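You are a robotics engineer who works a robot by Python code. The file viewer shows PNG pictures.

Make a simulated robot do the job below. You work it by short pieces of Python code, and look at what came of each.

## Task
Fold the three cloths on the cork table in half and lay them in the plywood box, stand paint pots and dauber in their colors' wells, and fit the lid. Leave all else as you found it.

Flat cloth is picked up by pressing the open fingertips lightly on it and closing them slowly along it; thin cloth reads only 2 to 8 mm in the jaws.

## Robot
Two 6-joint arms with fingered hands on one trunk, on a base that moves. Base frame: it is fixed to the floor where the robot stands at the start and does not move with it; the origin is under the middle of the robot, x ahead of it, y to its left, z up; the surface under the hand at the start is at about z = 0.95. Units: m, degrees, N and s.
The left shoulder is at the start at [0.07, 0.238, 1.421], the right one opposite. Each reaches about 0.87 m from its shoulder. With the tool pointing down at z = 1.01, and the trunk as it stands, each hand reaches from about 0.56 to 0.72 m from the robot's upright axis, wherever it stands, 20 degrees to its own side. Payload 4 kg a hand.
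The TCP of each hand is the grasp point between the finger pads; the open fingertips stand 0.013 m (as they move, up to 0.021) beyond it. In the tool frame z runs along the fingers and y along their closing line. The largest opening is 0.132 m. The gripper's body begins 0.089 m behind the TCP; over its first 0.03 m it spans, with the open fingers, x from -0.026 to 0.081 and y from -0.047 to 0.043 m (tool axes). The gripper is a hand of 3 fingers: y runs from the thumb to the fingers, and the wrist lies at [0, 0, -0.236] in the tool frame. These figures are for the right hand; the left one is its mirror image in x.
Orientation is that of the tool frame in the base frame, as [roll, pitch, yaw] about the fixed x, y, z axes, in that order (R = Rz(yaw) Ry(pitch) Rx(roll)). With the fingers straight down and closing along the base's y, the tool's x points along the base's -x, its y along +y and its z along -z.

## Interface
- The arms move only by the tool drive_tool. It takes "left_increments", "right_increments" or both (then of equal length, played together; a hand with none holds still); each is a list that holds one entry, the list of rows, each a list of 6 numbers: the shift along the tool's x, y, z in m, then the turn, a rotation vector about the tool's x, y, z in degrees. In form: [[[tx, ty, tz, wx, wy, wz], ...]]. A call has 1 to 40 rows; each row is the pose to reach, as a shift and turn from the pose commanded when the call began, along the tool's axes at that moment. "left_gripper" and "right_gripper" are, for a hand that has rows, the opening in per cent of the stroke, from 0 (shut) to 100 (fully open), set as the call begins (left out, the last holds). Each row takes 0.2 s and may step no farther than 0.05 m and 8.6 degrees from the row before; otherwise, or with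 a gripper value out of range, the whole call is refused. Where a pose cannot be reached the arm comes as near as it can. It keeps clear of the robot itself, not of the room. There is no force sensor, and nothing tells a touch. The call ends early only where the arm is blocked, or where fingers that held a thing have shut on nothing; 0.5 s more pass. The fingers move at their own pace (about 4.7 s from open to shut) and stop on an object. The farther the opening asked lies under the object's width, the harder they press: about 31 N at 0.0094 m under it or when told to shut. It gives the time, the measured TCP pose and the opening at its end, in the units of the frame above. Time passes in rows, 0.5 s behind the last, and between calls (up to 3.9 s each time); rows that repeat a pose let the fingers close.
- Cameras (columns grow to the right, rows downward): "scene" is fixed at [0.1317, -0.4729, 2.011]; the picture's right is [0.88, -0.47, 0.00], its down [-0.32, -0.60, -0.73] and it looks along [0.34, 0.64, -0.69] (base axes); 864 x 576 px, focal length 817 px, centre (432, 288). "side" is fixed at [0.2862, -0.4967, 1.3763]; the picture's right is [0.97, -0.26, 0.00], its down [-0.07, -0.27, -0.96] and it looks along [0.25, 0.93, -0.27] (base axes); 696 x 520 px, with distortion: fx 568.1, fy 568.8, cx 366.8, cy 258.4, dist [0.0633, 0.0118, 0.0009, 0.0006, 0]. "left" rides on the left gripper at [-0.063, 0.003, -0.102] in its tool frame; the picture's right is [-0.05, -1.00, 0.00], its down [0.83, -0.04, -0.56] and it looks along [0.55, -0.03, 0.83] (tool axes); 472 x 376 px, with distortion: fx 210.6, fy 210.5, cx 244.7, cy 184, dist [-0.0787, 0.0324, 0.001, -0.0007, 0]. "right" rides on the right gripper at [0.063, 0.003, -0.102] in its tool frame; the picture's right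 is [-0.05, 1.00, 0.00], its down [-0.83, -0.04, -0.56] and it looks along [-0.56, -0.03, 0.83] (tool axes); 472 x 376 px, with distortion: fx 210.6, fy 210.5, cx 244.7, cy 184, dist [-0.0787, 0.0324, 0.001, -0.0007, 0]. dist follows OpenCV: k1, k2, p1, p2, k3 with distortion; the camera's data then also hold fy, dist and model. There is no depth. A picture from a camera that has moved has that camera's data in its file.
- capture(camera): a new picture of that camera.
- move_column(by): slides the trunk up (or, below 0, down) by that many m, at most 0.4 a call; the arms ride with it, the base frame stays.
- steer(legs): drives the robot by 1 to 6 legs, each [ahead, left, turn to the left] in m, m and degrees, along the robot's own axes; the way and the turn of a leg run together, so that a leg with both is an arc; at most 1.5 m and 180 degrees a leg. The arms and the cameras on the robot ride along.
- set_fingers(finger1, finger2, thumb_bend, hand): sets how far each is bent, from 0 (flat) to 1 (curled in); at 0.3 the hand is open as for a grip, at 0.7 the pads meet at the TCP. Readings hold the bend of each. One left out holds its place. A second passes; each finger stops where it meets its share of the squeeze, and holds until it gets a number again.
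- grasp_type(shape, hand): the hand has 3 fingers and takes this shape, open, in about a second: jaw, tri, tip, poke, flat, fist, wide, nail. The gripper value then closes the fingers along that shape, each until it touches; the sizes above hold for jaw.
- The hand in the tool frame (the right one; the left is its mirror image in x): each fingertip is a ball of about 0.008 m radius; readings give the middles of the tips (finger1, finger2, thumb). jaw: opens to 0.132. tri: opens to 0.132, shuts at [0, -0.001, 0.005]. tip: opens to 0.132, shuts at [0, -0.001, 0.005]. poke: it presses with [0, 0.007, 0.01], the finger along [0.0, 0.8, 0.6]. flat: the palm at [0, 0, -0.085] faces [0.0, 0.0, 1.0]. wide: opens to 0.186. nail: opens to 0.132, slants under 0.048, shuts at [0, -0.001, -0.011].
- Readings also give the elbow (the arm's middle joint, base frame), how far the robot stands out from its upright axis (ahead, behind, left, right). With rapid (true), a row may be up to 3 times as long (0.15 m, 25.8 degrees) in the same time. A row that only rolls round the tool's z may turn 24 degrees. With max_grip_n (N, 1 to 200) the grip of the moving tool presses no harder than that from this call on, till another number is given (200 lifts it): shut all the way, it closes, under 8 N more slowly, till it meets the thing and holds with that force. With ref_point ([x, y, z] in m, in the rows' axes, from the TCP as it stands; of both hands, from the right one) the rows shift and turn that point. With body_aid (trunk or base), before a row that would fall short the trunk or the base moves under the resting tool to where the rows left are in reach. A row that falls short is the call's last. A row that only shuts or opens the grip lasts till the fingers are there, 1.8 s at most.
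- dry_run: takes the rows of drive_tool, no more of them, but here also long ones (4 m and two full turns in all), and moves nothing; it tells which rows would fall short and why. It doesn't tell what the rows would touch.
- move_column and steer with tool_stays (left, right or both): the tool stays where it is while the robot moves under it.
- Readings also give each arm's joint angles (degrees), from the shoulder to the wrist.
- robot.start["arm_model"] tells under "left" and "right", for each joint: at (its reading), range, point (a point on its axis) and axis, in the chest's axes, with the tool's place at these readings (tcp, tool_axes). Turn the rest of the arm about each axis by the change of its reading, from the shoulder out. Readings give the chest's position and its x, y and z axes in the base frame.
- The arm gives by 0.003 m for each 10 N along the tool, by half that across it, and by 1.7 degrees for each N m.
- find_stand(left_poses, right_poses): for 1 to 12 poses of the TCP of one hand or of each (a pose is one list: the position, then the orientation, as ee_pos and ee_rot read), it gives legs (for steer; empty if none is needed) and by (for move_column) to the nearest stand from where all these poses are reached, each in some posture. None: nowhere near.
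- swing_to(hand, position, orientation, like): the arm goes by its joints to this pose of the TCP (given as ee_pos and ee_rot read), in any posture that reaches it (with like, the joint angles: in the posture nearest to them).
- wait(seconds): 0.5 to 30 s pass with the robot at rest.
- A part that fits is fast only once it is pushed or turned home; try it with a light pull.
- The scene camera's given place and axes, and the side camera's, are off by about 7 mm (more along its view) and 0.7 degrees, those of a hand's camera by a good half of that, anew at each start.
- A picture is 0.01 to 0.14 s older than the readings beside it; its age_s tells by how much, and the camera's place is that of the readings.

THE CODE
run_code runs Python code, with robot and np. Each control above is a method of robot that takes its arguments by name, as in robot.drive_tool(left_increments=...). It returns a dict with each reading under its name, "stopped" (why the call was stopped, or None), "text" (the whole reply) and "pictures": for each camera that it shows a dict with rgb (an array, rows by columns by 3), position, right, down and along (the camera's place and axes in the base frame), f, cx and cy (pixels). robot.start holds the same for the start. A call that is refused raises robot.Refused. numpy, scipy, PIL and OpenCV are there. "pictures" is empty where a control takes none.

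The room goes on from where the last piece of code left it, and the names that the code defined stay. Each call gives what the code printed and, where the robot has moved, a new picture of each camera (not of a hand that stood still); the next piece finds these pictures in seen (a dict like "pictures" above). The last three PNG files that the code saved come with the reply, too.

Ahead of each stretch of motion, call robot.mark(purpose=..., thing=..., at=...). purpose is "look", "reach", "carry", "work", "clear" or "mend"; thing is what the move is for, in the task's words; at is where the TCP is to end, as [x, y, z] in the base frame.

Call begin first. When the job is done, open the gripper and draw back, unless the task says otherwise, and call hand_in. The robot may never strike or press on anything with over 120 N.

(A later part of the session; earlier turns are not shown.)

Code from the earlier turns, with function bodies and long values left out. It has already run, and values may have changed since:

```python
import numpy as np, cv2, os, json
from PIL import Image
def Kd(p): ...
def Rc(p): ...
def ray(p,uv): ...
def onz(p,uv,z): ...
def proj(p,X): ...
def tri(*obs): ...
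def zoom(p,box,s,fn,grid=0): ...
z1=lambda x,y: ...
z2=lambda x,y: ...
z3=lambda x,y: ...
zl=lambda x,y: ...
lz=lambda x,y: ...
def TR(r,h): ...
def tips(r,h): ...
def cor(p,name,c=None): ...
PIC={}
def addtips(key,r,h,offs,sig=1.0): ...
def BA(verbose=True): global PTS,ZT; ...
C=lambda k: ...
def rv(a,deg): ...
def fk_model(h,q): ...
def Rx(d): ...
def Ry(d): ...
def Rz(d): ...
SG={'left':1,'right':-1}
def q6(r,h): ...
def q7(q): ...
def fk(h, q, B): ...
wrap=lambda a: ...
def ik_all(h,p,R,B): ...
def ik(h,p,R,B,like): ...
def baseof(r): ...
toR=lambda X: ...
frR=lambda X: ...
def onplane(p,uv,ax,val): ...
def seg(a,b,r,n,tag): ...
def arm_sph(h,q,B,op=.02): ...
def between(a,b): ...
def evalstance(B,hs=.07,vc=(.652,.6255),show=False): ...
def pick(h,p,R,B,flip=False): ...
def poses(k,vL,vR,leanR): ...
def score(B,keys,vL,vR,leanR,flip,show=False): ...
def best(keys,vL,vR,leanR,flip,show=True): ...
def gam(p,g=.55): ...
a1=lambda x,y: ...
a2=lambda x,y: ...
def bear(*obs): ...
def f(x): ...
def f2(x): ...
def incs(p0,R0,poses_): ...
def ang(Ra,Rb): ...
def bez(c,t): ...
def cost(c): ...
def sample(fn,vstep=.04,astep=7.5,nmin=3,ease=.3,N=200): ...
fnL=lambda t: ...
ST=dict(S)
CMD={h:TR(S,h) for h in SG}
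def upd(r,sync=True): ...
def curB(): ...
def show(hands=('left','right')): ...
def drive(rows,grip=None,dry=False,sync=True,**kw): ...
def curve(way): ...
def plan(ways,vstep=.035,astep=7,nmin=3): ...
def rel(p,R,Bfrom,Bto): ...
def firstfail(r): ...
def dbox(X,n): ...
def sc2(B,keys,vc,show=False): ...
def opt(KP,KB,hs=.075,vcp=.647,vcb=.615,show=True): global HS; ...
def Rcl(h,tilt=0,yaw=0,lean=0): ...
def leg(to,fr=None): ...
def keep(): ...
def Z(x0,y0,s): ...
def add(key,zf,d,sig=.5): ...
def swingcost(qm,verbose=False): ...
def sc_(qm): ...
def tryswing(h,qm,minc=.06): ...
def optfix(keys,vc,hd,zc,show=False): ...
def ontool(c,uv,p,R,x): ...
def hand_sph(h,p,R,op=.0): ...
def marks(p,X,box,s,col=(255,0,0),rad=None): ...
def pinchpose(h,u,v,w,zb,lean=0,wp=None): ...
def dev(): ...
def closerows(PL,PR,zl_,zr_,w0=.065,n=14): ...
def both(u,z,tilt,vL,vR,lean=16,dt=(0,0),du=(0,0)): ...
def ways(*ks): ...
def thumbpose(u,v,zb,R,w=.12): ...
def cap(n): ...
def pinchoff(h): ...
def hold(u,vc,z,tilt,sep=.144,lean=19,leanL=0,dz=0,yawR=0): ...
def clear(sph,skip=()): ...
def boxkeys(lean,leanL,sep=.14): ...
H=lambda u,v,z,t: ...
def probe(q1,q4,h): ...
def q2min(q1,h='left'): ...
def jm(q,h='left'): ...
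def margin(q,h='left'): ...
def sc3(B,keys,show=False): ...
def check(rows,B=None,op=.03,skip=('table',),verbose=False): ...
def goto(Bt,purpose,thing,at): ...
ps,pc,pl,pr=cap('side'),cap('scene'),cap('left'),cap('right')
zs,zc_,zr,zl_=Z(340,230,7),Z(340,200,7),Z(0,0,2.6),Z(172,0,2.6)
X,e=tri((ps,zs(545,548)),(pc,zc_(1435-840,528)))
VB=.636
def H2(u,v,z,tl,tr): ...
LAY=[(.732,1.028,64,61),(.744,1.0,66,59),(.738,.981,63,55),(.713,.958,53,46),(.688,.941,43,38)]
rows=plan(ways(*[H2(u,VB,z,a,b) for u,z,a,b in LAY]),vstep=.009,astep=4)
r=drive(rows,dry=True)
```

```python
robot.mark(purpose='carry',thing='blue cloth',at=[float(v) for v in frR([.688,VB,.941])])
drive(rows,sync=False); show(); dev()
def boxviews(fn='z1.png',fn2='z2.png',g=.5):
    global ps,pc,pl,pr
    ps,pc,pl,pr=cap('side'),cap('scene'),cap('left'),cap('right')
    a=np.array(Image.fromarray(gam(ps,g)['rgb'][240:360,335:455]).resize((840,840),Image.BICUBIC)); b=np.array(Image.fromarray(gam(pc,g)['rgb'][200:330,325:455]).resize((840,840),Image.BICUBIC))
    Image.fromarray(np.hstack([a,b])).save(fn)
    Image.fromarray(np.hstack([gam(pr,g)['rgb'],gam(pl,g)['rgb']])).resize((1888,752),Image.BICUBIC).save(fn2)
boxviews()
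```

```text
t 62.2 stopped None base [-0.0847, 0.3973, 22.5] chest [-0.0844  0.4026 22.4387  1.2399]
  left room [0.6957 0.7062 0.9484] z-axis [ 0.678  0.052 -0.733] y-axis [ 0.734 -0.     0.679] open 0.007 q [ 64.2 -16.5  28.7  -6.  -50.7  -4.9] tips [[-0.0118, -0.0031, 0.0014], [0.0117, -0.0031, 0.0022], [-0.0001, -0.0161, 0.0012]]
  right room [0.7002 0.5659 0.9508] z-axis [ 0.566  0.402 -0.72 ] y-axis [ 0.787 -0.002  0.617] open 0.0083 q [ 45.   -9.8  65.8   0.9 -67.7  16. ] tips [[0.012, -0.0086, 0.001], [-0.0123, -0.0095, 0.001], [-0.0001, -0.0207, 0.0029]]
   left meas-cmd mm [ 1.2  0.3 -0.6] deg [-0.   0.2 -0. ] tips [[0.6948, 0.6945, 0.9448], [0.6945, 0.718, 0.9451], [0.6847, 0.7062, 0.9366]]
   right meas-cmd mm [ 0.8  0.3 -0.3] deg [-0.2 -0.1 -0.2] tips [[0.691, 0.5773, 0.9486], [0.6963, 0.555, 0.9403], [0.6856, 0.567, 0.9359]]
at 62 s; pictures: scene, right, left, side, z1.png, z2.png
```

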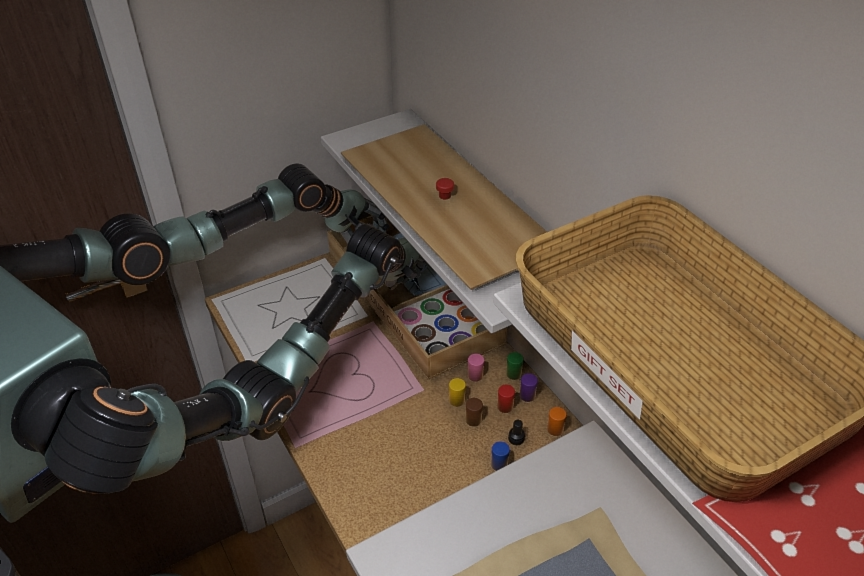

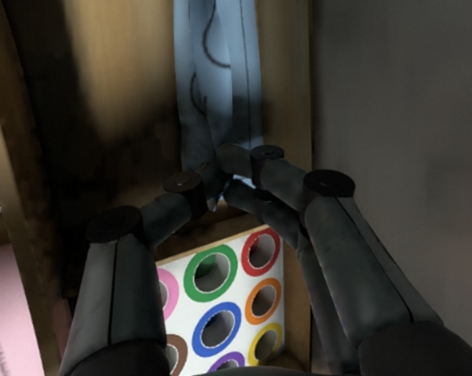

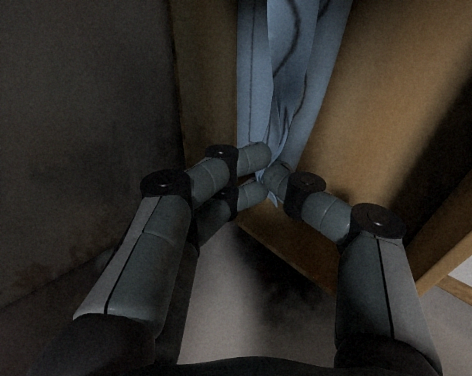

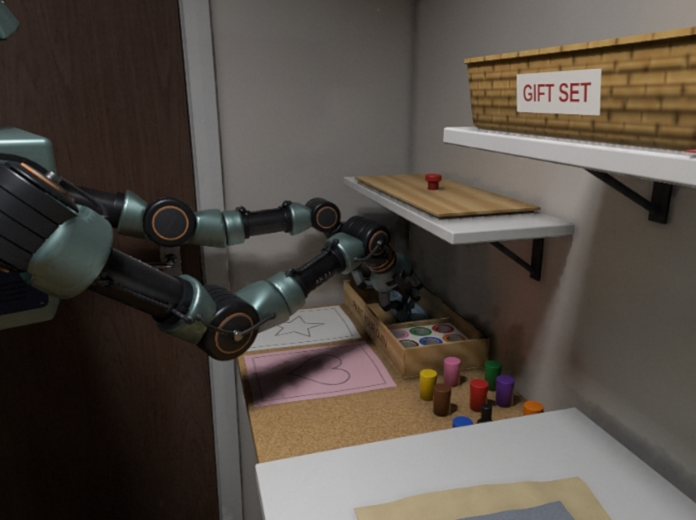

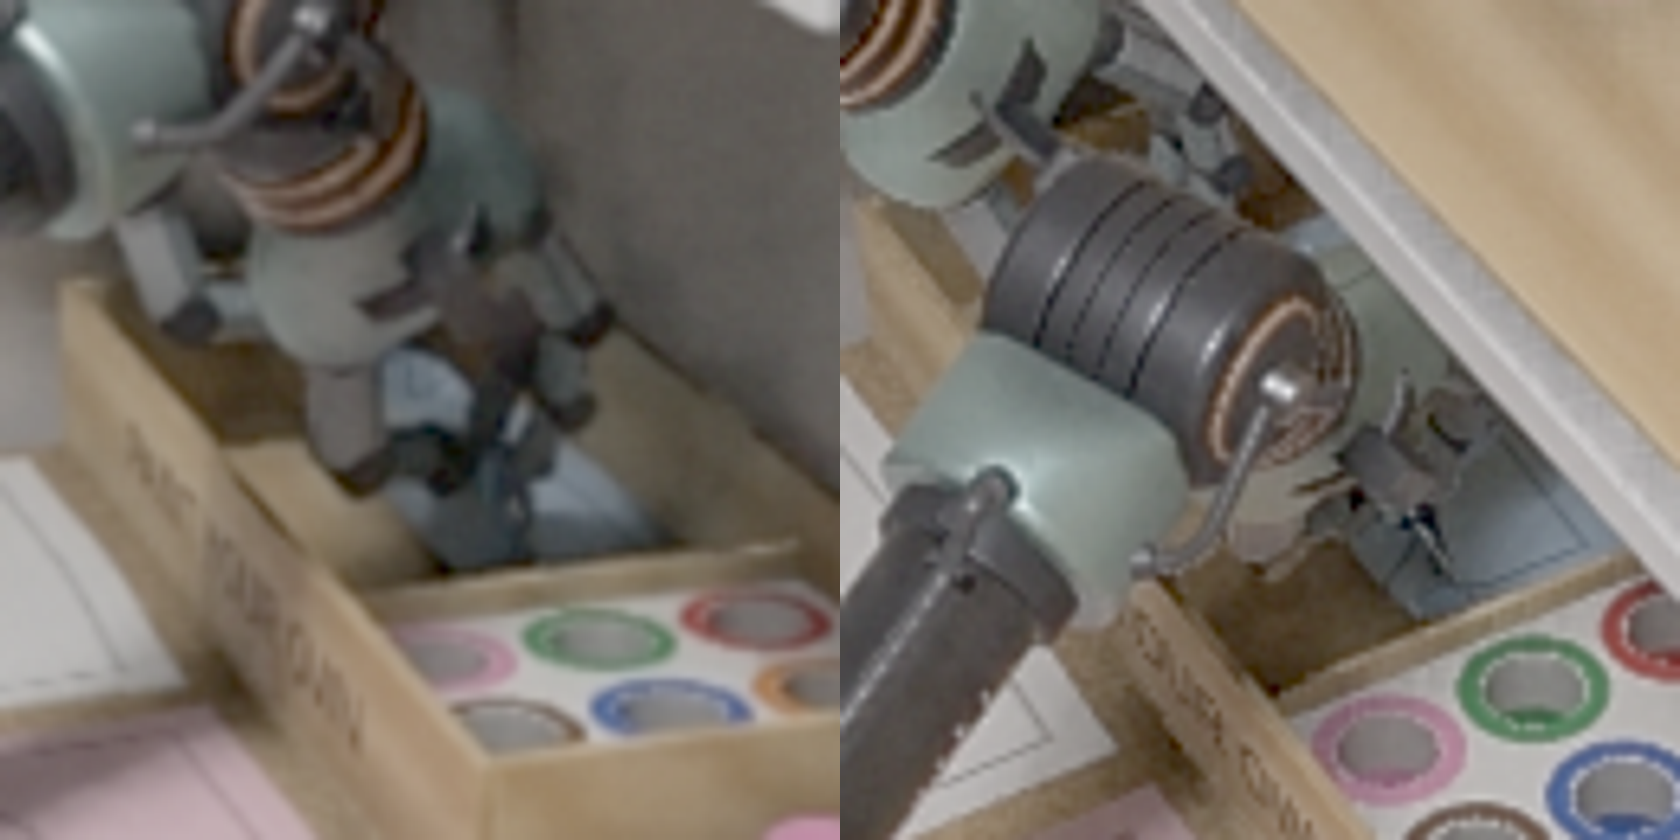

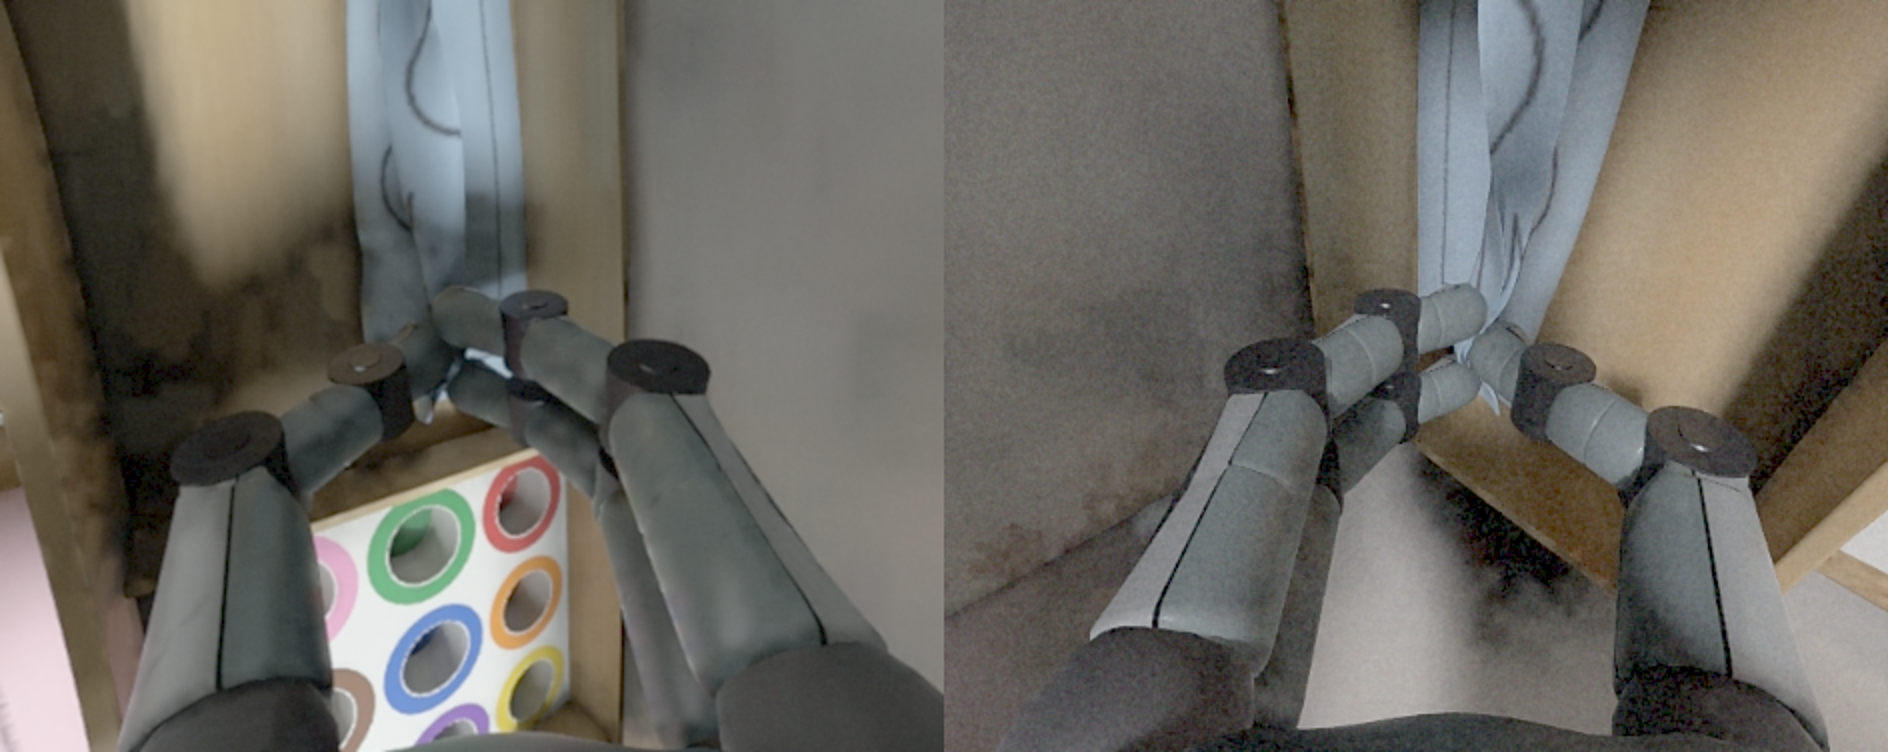

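```python
keep(); B=curB()
for h in SG:
  for u in (.66,.668,.676):
    out=[]
    for z in np.arange(.915,.965,.005):
        for t in range(10,55,2):
            p,R=H(u,VB,z,t)[h]; q=ik(h,p,R,B,q6(ST,h))
            if q is None or q[2]<22 or margin(q,h)<1: continue
            c=clear(arm_sph(h,q,B,.026),('table',))
            if c[0]>.003: out.append((round(z,3),t,c,q[2].round()))
        if out: break
    print(h,u,out[:1],out[-1:])
```

```text
kept 13 ['scene', 'right', 'left', 'side']
left 0.66 [(np.float64(0.945), 32, (0.005, 'bfront', 'finger'), np.float64(26.0))] [(np.float64(0.945), 34, (0.0037, 'bfront', 'finger'), np.float64(33.0))]
left 0.668 [(np.float64(0.94), 34, (0.0031, 'bfront', 'finger'), np.float64(22.0))] [(np.float64(0.94), 34, (0.0031, 'bfront', 'finger'), np.float64(22.0))]
left 0.676 [(np.float64(0.945), 38, (0.0061, 'bfront', 'finger'), np.float64(29.0))] [(np.float64(0.945), 40, (0.0039, 'bfront', 'finger'), np.float64(35.0))]
right 0.66 [(np.float64(0.92), 12, (0.0034, 'shelf', 'wrist'), np.float64(40.0))] [(np.float64(0.92), 12, (0.0034, 'shelf', 'wrist'), np.float64(40.0))]
right 0.668 [(np.float64(0.915), 10, (0.0071, 'shelf', 'wrist'), np.float64(26.0))] [(np.float64(0.915), 14, (0.0045, 'bfront', 'finger'), np.float64(39.0))]
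right 0.676 [(np.float64(0.915), 12, (0.0082, 'shelf', 'wrist'), np.float64(25.0))] [(np.float64(0.915), 28, (0.0035, 'bfront', 'finger'), np.float64(58.0))]
at 62 s; pictures: none, as the robot has not moved
```

```python
end={'left':H(.667,VB,.946,34)['left'],'right':H(.667,VB,.936,24)['right']}
rows=plan(ways(end),vstep=.006,astep=3.5); check(rows,op=.02); r=drive(rows,dry=True)
if 'every row is in reach' in r['text']:
    robot.mark(purpose='carry',thing='blue cloth',at=[float(v) for v in frR([.667,VB,.941])])
    drive(rows,sync=False); show(); dev(); boxviews()
```

```text
rows 7 {'left': [(0.0054, 'bfront', 'finger', 2), (5.0, 0, array([ 63., -17.,  31.,  -6., -52.,  -5.]))], 'right': [(0.0004, 'shelf', 'wrist', 6), (9.8, 0, array([ 45., -10.,  66.,   2., -68.,  16.]))]} between (0.0192, 'cam', 'cam', 4)
  DRY every row is in reach
left fingertips at the last pose, as now bent (base frame): [[0.644, 0.722, 0.949], [0.642, 0.746, 0.949], [0.632, 0.733, 0.943]]
right fingertips at the last pose, as now bent (base frame): [[0.646, 0.605, 0.943], [0.651, 0.583, 0.934], [0.638, 0.594, 0.933]]
t 64.1 stopped None base [-0.0847, 0.3973, 22.5] chest [-0.0843  0.4024 22.4387  1.2399]
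  left room [0.6767 0.7061 0.9521] z-axis [ 0.557  0.049 -0.829] y-axis [0.83  0.001 0.557] open 0.007 q [ 70.7 -16.4  21.1  -5.6 -58.4  -3.8] tips [[-0.0124, -0.0039, 0.0023], [0.0121, -0.005, 0.0014], [-0.0001, -0.0161, 0.0012]]
  right room [0.6807 0.5657 0.9429] z-axis [ 0.377  0.405 -0.833] y-axis [ 0.911 -0.002  0.412] open 0.0091 q [ 51.1  -8.1  58.4   7.1 -78.3  20.3] tips [[0.0116, -0.0094, 0.0], [-0.0123, -0.0095, 0.001], [-0.0001, -0.0207, 0.0029]]
   left meas-cmd mm [ 2.   0.2 -0.8] deg [-0.2  0.1 -0.1] tips [[0.675, 0.6938, 0.9475], [0.673, 0.7182, 0.9486], [0.664, 0.706, 0.9421]]
   right meas-cmd mm [ 0.2  0.1 -0.1] deg [-0.1 -0.3 -0.2] tips [[0.6702, 0.5763, 0.9433], [0.6744, 0.5549, 0.9336], [0.6629, 0.5668, 0.9319]]
at 64 s; pictures: scene, right, left, side, z1.png, z2.png
```

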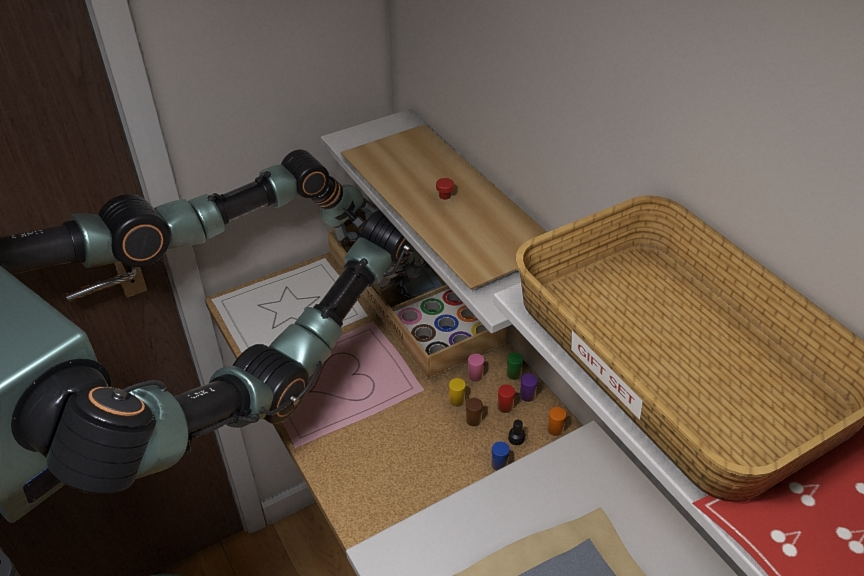

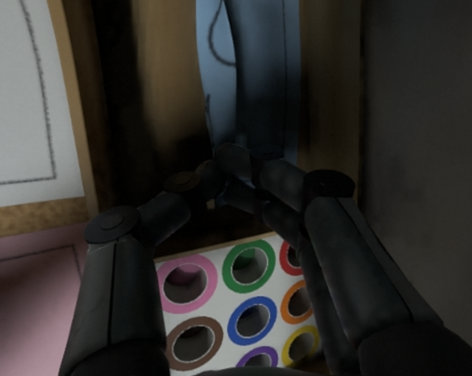

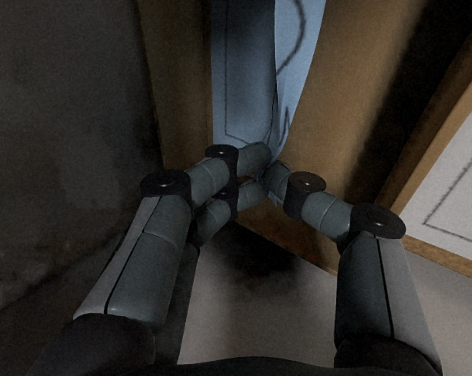

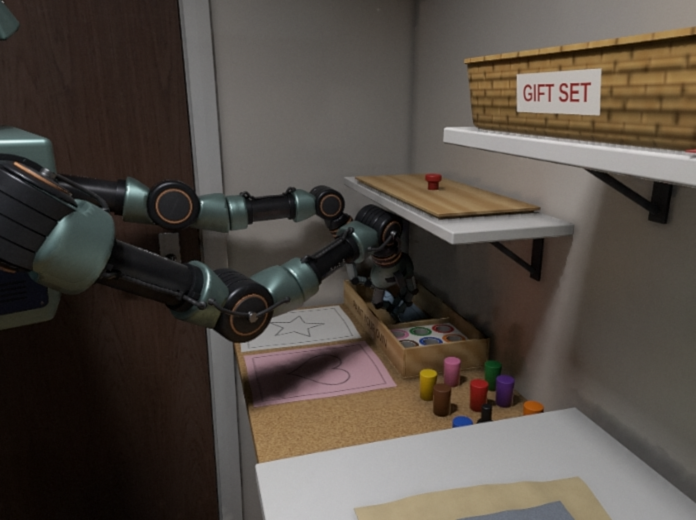

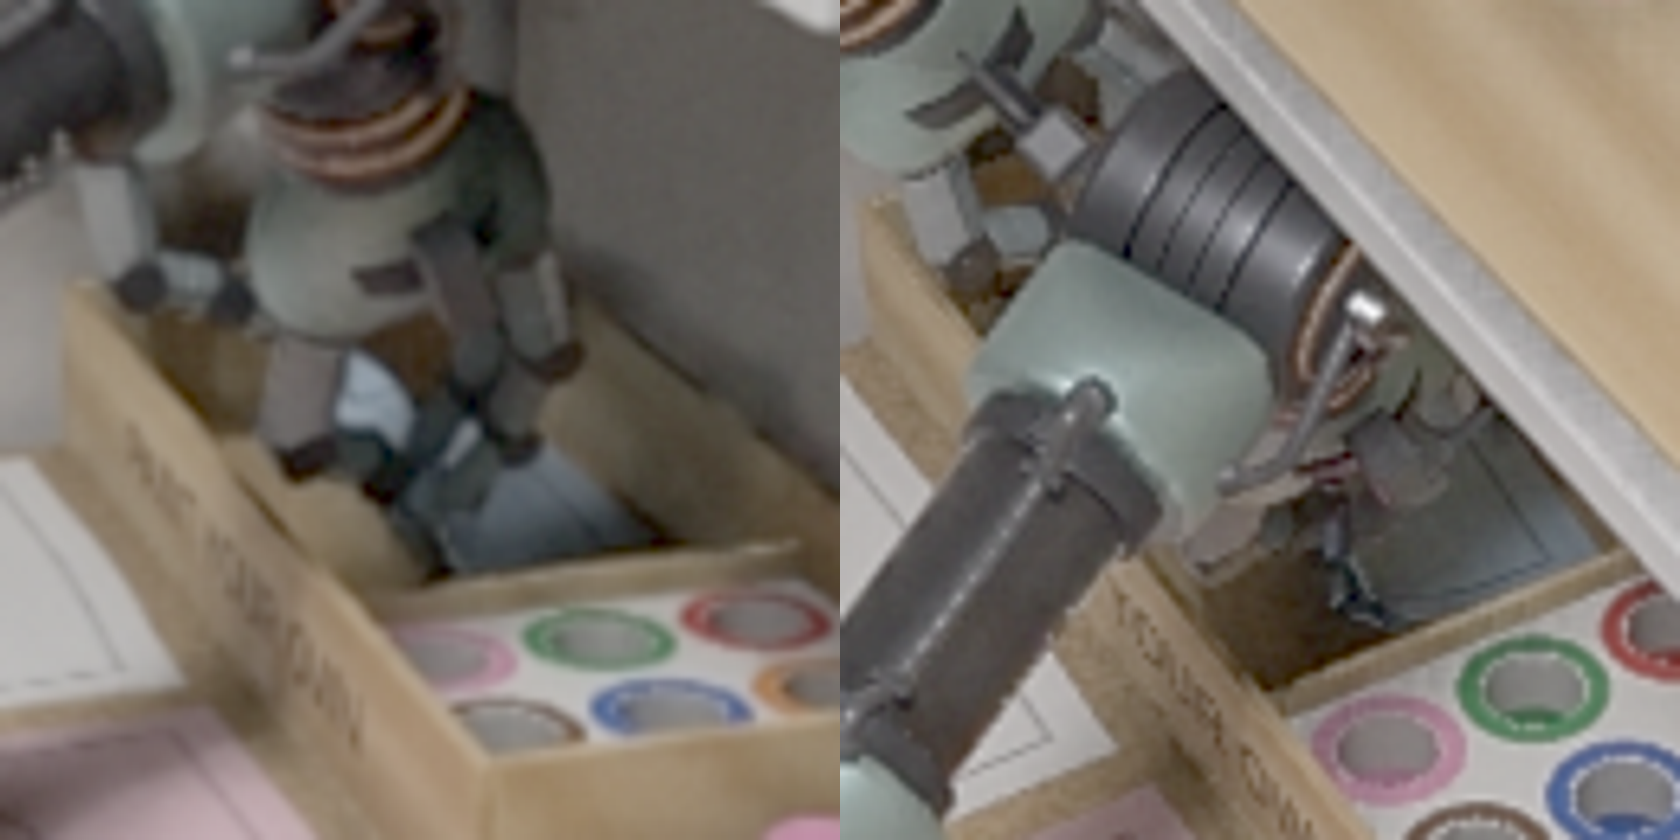

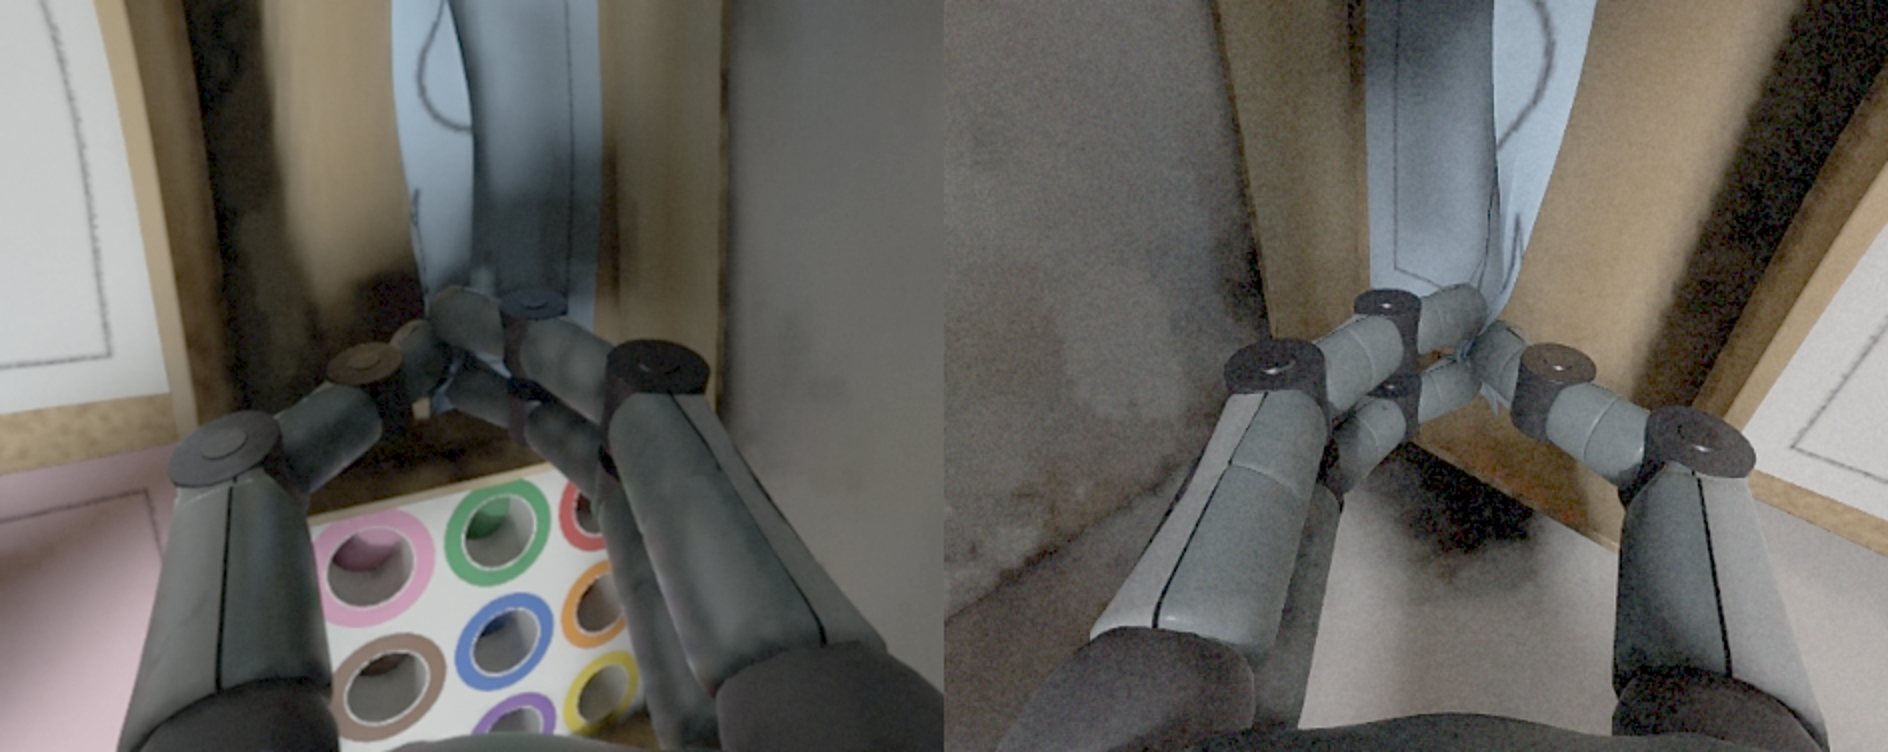

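```python
def check(rows,B=None,op=.03,skip=('table',),verbose=False):
    B=curB() if B is None else B; Q={h:q6(ST,h) for h in SG}; worst={}; n=len(next(iter(rows.values()))); bt=(9,)
    for i in range(n):
        sp={}
        for h in SG:
            if h in rows:
                q=ik(h,*rows[h][i],B,Q[h])
                if q is None: print('  NO IK',h,i); return -1
                if np.abs(q-Q[h]).max()>25: print('  jump',h,i,Q[h].round(0),q.round(0))
                Q[h]=q
            sp[h]=arm_sph(h,Q[h],B,op if h in rows else ST[h+'_opening'])
            if h in rows:
                c=clear(sp[h],skip); m=margin(Q[h],h); w=worst.setdefault(h,[(9,),(999,)])
                if c[0]<w[0][0]: w[0]=c+(i,)
                if m<w[1][0]: w[1]=(round(float(m),1),i,Q[h].round(0))
                if verbose: print('   ',i,h,toR(rows[h][i][0]).round(3),Q[h].round(0),c)
        b=between(sp['left'],sp['right'])
        if b[0]<bt[0]: bt=b+(i,)
    print('  rows',n,worst,'between',bt); return min(w[0][0] for w in worst.values())
def safe(rows,op,minc=.003,skip=('table',)):
    c=check(rows,op=op,skip=skip); r=robot.dry_run(**{h+'_increments':[incs(*CMD[h],rows[h])] for h in rows})
    ok='every row is in reach' in r['text']
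    if not ok: print('DRY',r['text'])
    if c<minc: print('TOO CLOSE',c)
    return ok and c>=minc
rows=plan(ways(H2(.666,VB,.956,39,38),H2(.645,VB,.985,42,44),H2(.615,VB,1.0,38,38)),vstep=.016,astep=6)
rows={h:[CMD[h]]*4+rows[h] for h in rows}
if safe(rows,.026,-.001):
    robot.mark(purpose='clear',thing='blue cloth',at=[float(v) for v in frR([.615,VB,1.0])])
    drive(rows,{'left':.026,'right':.03}); show(); boxviews()
```

```text
rows 14 {'left': [(0.0078, 'bfront', 'finger', 0), (0.0, 12, array([ 50., -19.,  67.,  -9., -79., -10.]))], 'right': [(0.0004, 'shelf', 'wrist', 0), (-0.3, 12, array([ 37., -17.,  89.,  -7., -83.,  14.]))]} between (0.0168, 'cam', 'cam', 8)
DRY right hand would fall short: row 13, 14 (row 13: the arm would meet the robot's body; short by 0.009 m and 2.0 degrees; the last pose is in reach with the trunk moved by -0.05 m; with body_aid the robot looks for a place from which the rows are in reach)
left fingertips at the last pose, as now bent (base frame): [[0.591, 0.72, 1.003], [0.589, 0.743, 1.003], [0.58, 0.731, 0.997]]
right fingertips at the last pose, as now bent (base frame): [[0.592, 0.602, 1.008], [0.599, 0.581, 1.0], [0.587, 0.592, 0.996]]
at 64 s; pictures: scene, side
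```

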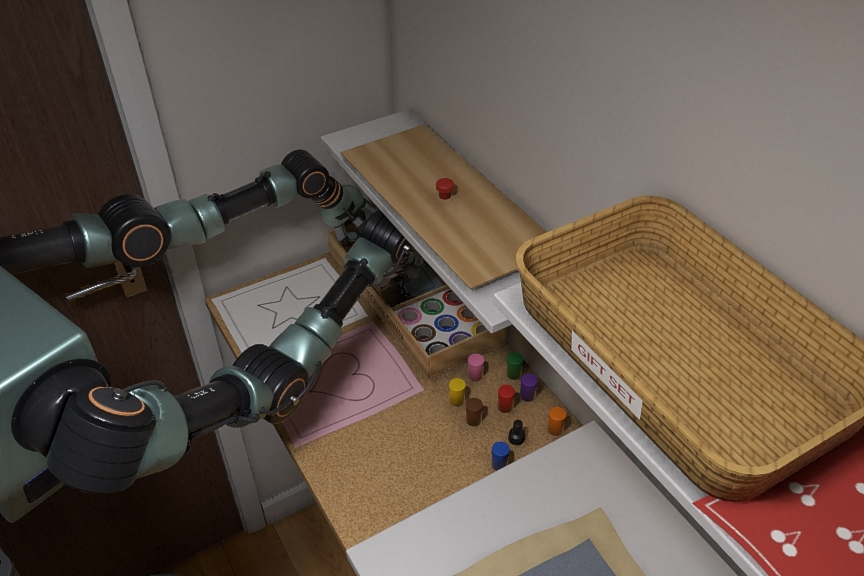

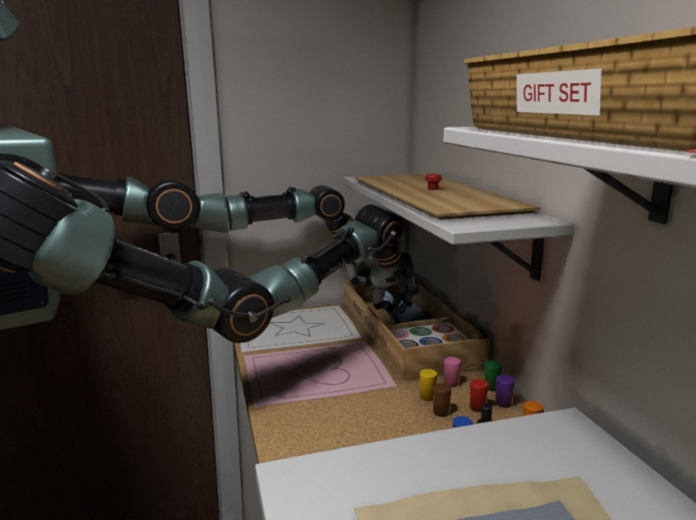

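```python
rows=plan(ways(H2(.666,VB,.957,38,37),H2(.645,VB,.982,37,38),H2(.618,VB,.992,30,30)),vstep=.016,astep=6)
rows={h:[CMD[h]]*4+rows[h] for h in rows}
if safe(rows,.026,-.001):
    robot.mark(purpose='clear',thing='blue cloth',at=[float(v) for v in frR([.618,VB,.992])])
    drive(rows,{'left':.026,'right':.03}); show(); boxviews()
```

```text
rows 14 {'left': [(0.0078, 'bfront', 'finger', 0), (2.2, 10, array([ 56., -18.,  54.,  -8., -76.,  -8.]))], 'right': [(0.0004, 'shelf', 'wrist', 0), (3.6, 10, array([ 40., -14.,  83.,  -3., -80.,  16.]))]} between (0.0165, 'cam', 'cam', 8)
t 68.0 stopped None base [-0.0847, 0.3973, 22.5] chest [-0.0848  0.4026 22.4387  1.24  ]
  left room [0.6265 0.7065 0.9985] z-axis [ 0.498  0.049 -0.866] y-axis [ 0.867 -0.002  0.498] open 0.0281 q [ 58.9 -17.9  53.4  -8.6 -83.1  -7.7] tips [[-0.0117, 0.0204, 0.005], [0.0123, 0.0223, 0.005], [0.0003, -0.0229, 0.0041]]
  right room [0.6306 0.566  1.0009] z-axis [ 0.457  0.406 -0.791] y-axis [ 0.866 -0.001  0.5  ] open 0.0312 q [ 42.7 -14.1  82.3  -1.1 -89.   19.4] tips [[0.0114, 0.0234, 0.0047], [-0.0119, 0.0231, 0.0054], [0.0001, -0.0247, 0.0039]]
at 68 s; pictures: scene, right, left, side, z1.png, z2.png
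```

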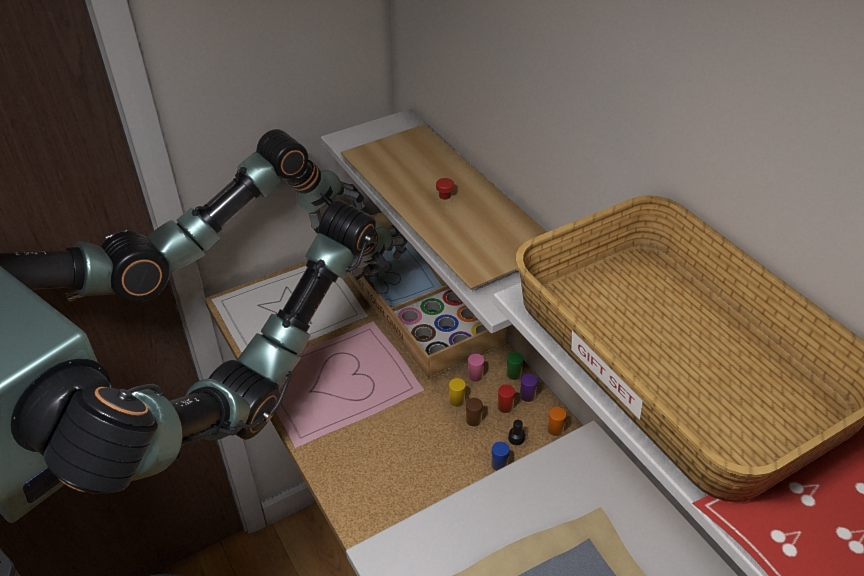

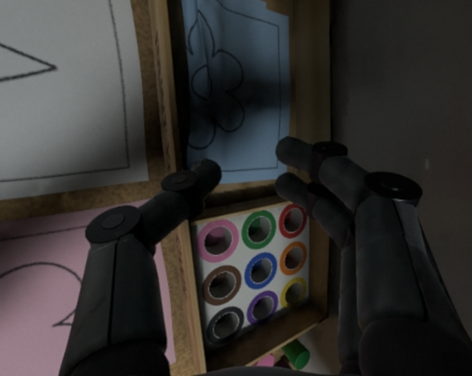

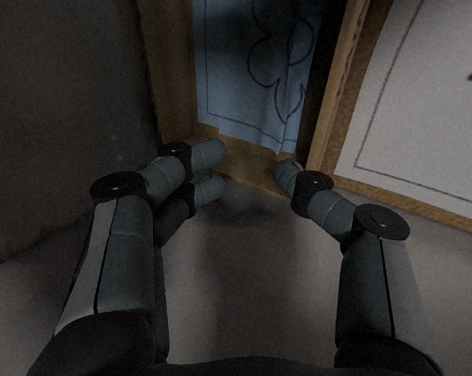

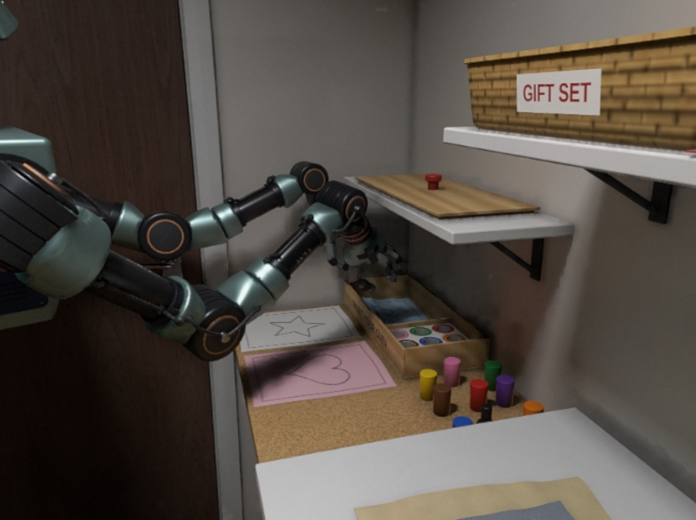

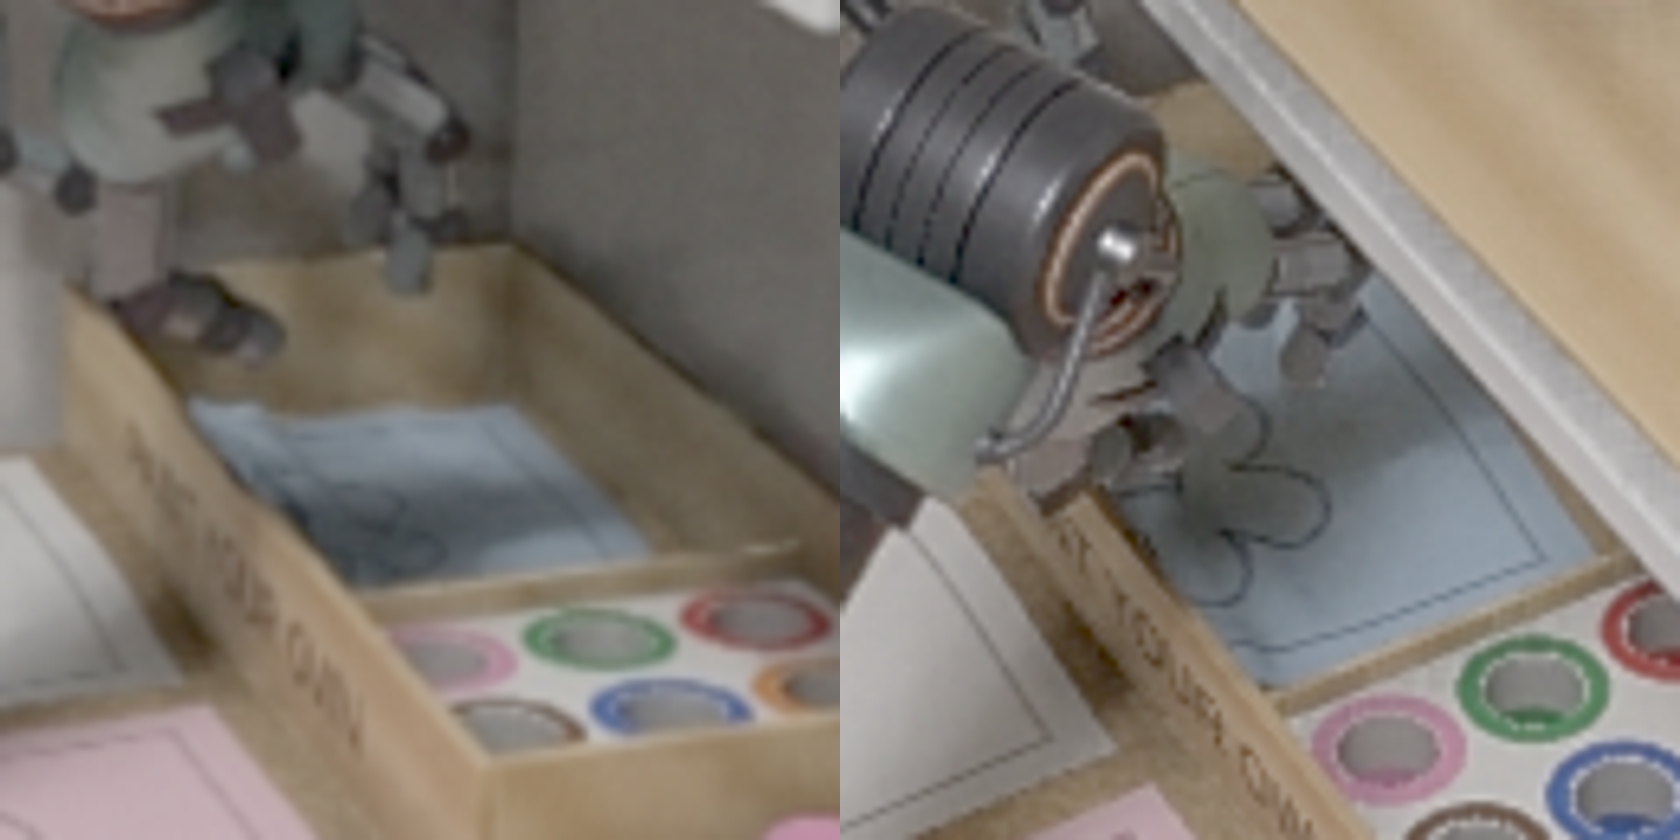

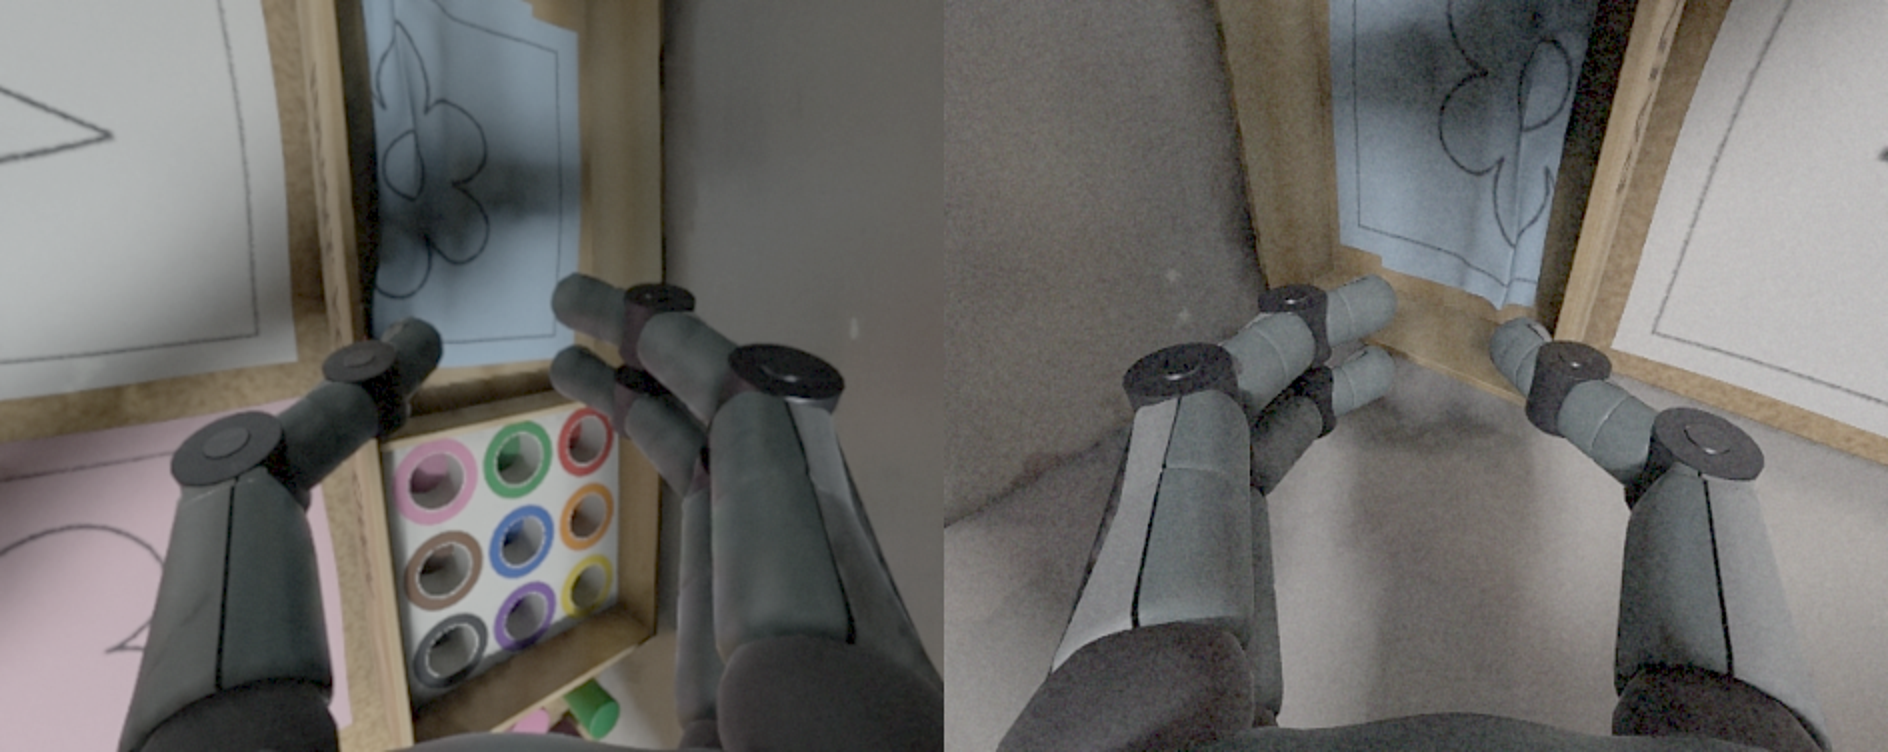

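```python
keep()
def avg(n,k=6):
    ps_=[robot.capture(camera=n)['pictures'][n] for _ in range(k)]; p=dict(ps_[0]); p['rgb']=np.mean([x['rgb'] for x in ps_],0).astype(np.uint8); return p
PIC['14right']=('right',avg('right')); PIC['14left']=('left',avg('left'))
zoom(gam(C('14right'),.45),(160,0,350,376),3.5,'z1.png',20)
zoom(gam(C('14left'),.45),(170,0,350,200),6,'z2.png',20)
```

```text
kept 14 ['scene', 'right', 'left', 'side']
at 68 s; pictures: z1.png, z2.png
```

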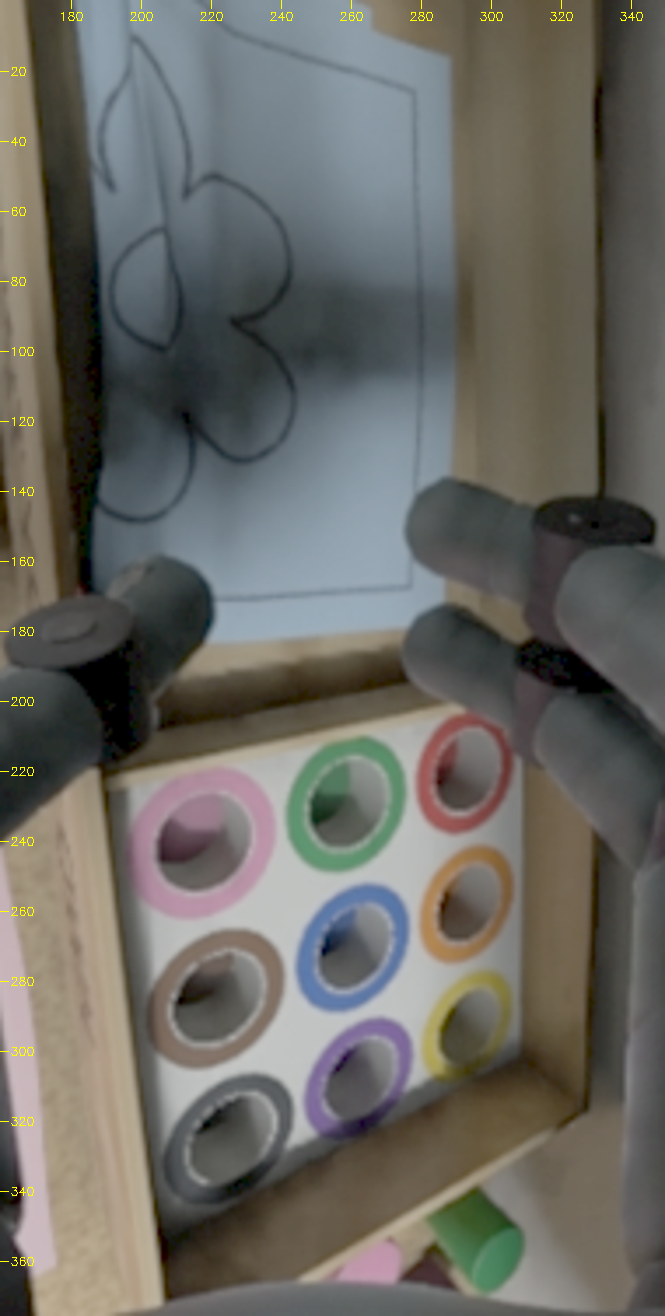

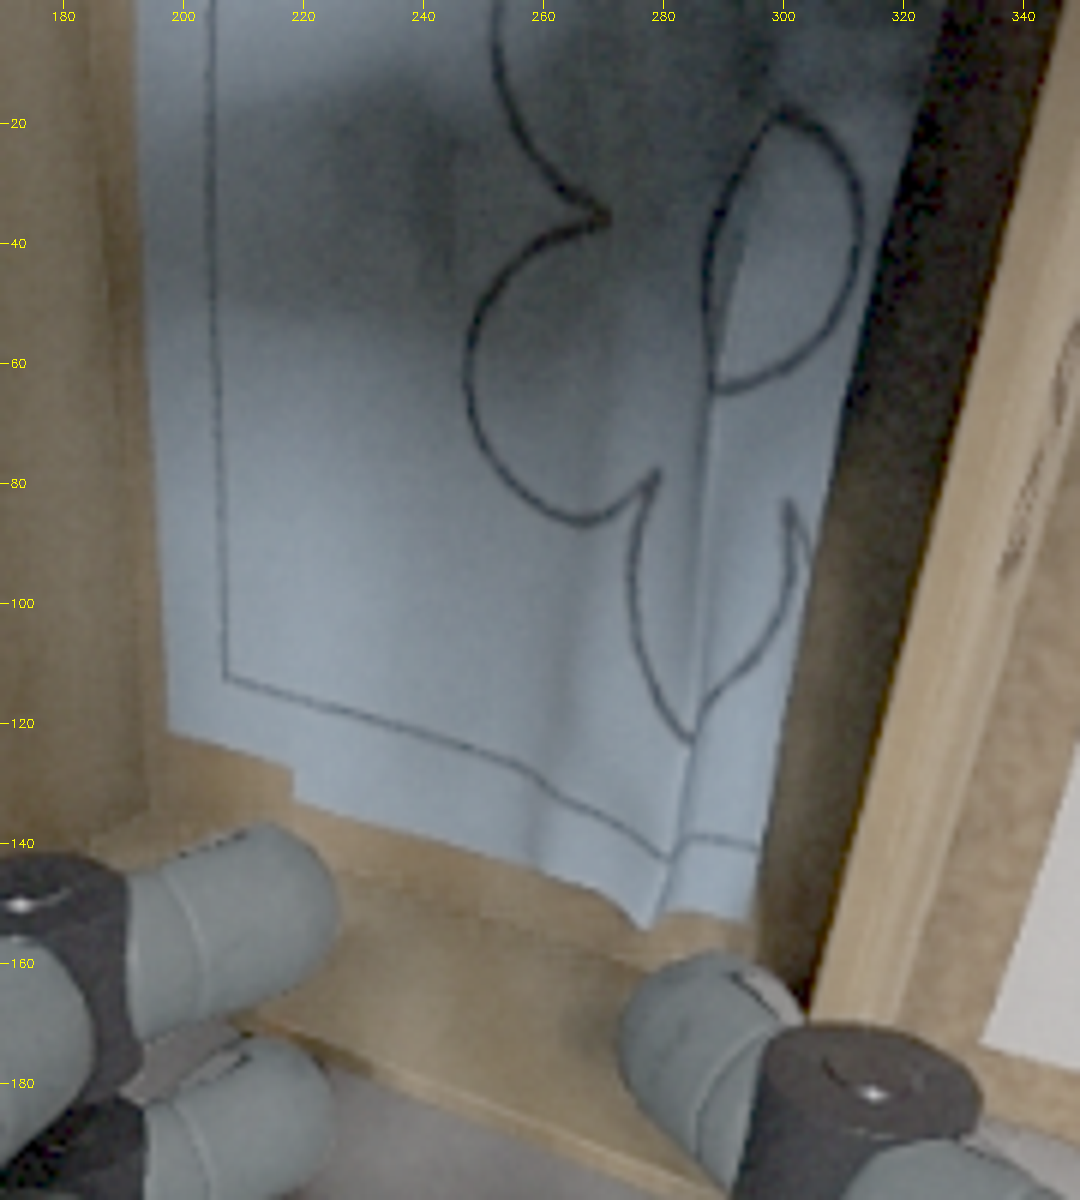

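```python
cr,cl=C('14right'),C('14left'); zr,zl_=Z(160,0,3.5),Z(170,0,6)
for n,a,b in [('top corner L',(451,57),(170,731)),('bottom corner L',(368,6),(296,801)),('inner corner',(415,92),(226,679)),('notch far',(231,321),(611,217)),('notch L far',(186,198),(659,469)),('notch L near',(115,191),(790,499)),('circle R',(166,349),(787,113))]:
    X,e=tri((cr,zr(*a)),(cl,zl_(*b))); print(n,toR(X),np.round(e,1).tolist())
for n,a in [('inner R',(411,587)),('edge R',(400,629)),('edge R2',(220,643)),('fold R',(92,570)),('fold mid',(100,300)),('fold L',(80,60))]: print(n,toR(onz(cr,zr(*a),.892)))
print('fold L',toR(onz(cl,zl_(748,918),.893)),'floor corner',toR(onz(cl,zl_(148,808),.888)))
```

```text
top corner L [0.7566 0.7352 0.8931] [[-0.2, 0.1], [-0.2, 0.0]]
bottom corner L [0.7217 0.7409 0.8957] [[0.3, -0.1], [0.3, -0.0]]
inner corner [0.742  0.7216 0.8916] [[-0.0, 0.0], [-0.0, 0.0]]
notch far [0.667  0.6398 0.8961] [[-0.1, 0.0], [-0.1, -0.0]]
notch L far [0.6519 0.6694 0.9045] [[-0.2, -0.0], [-0.2, -0.0]]
notch L near [0.6344 0.6716 0.8975] [[-0.1, -0.0], [-0.1, -0.0]]
circle R [0.6412 0.6279 0.9079] [[-0.9, -0.0], [-1.2, -0.2]]
inner R [0.7328 0.5541 0.892 ]
edge R [0.7273 0.5395 0.892 ]
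edge R2 [0.6581 0.5434 0.892 ]
fold R [0.6205 0.5695 0.892 ]
fold mid [0.6295 0.6442 0.892 ]
fold L [0.6293 0.7066 0.892 ]
fold L [0.629  0.7387 0.893 ] floor corner [0.7692 0.7575 0.888 ]
at 68 s; pictures: none, as the robot has not moved
```

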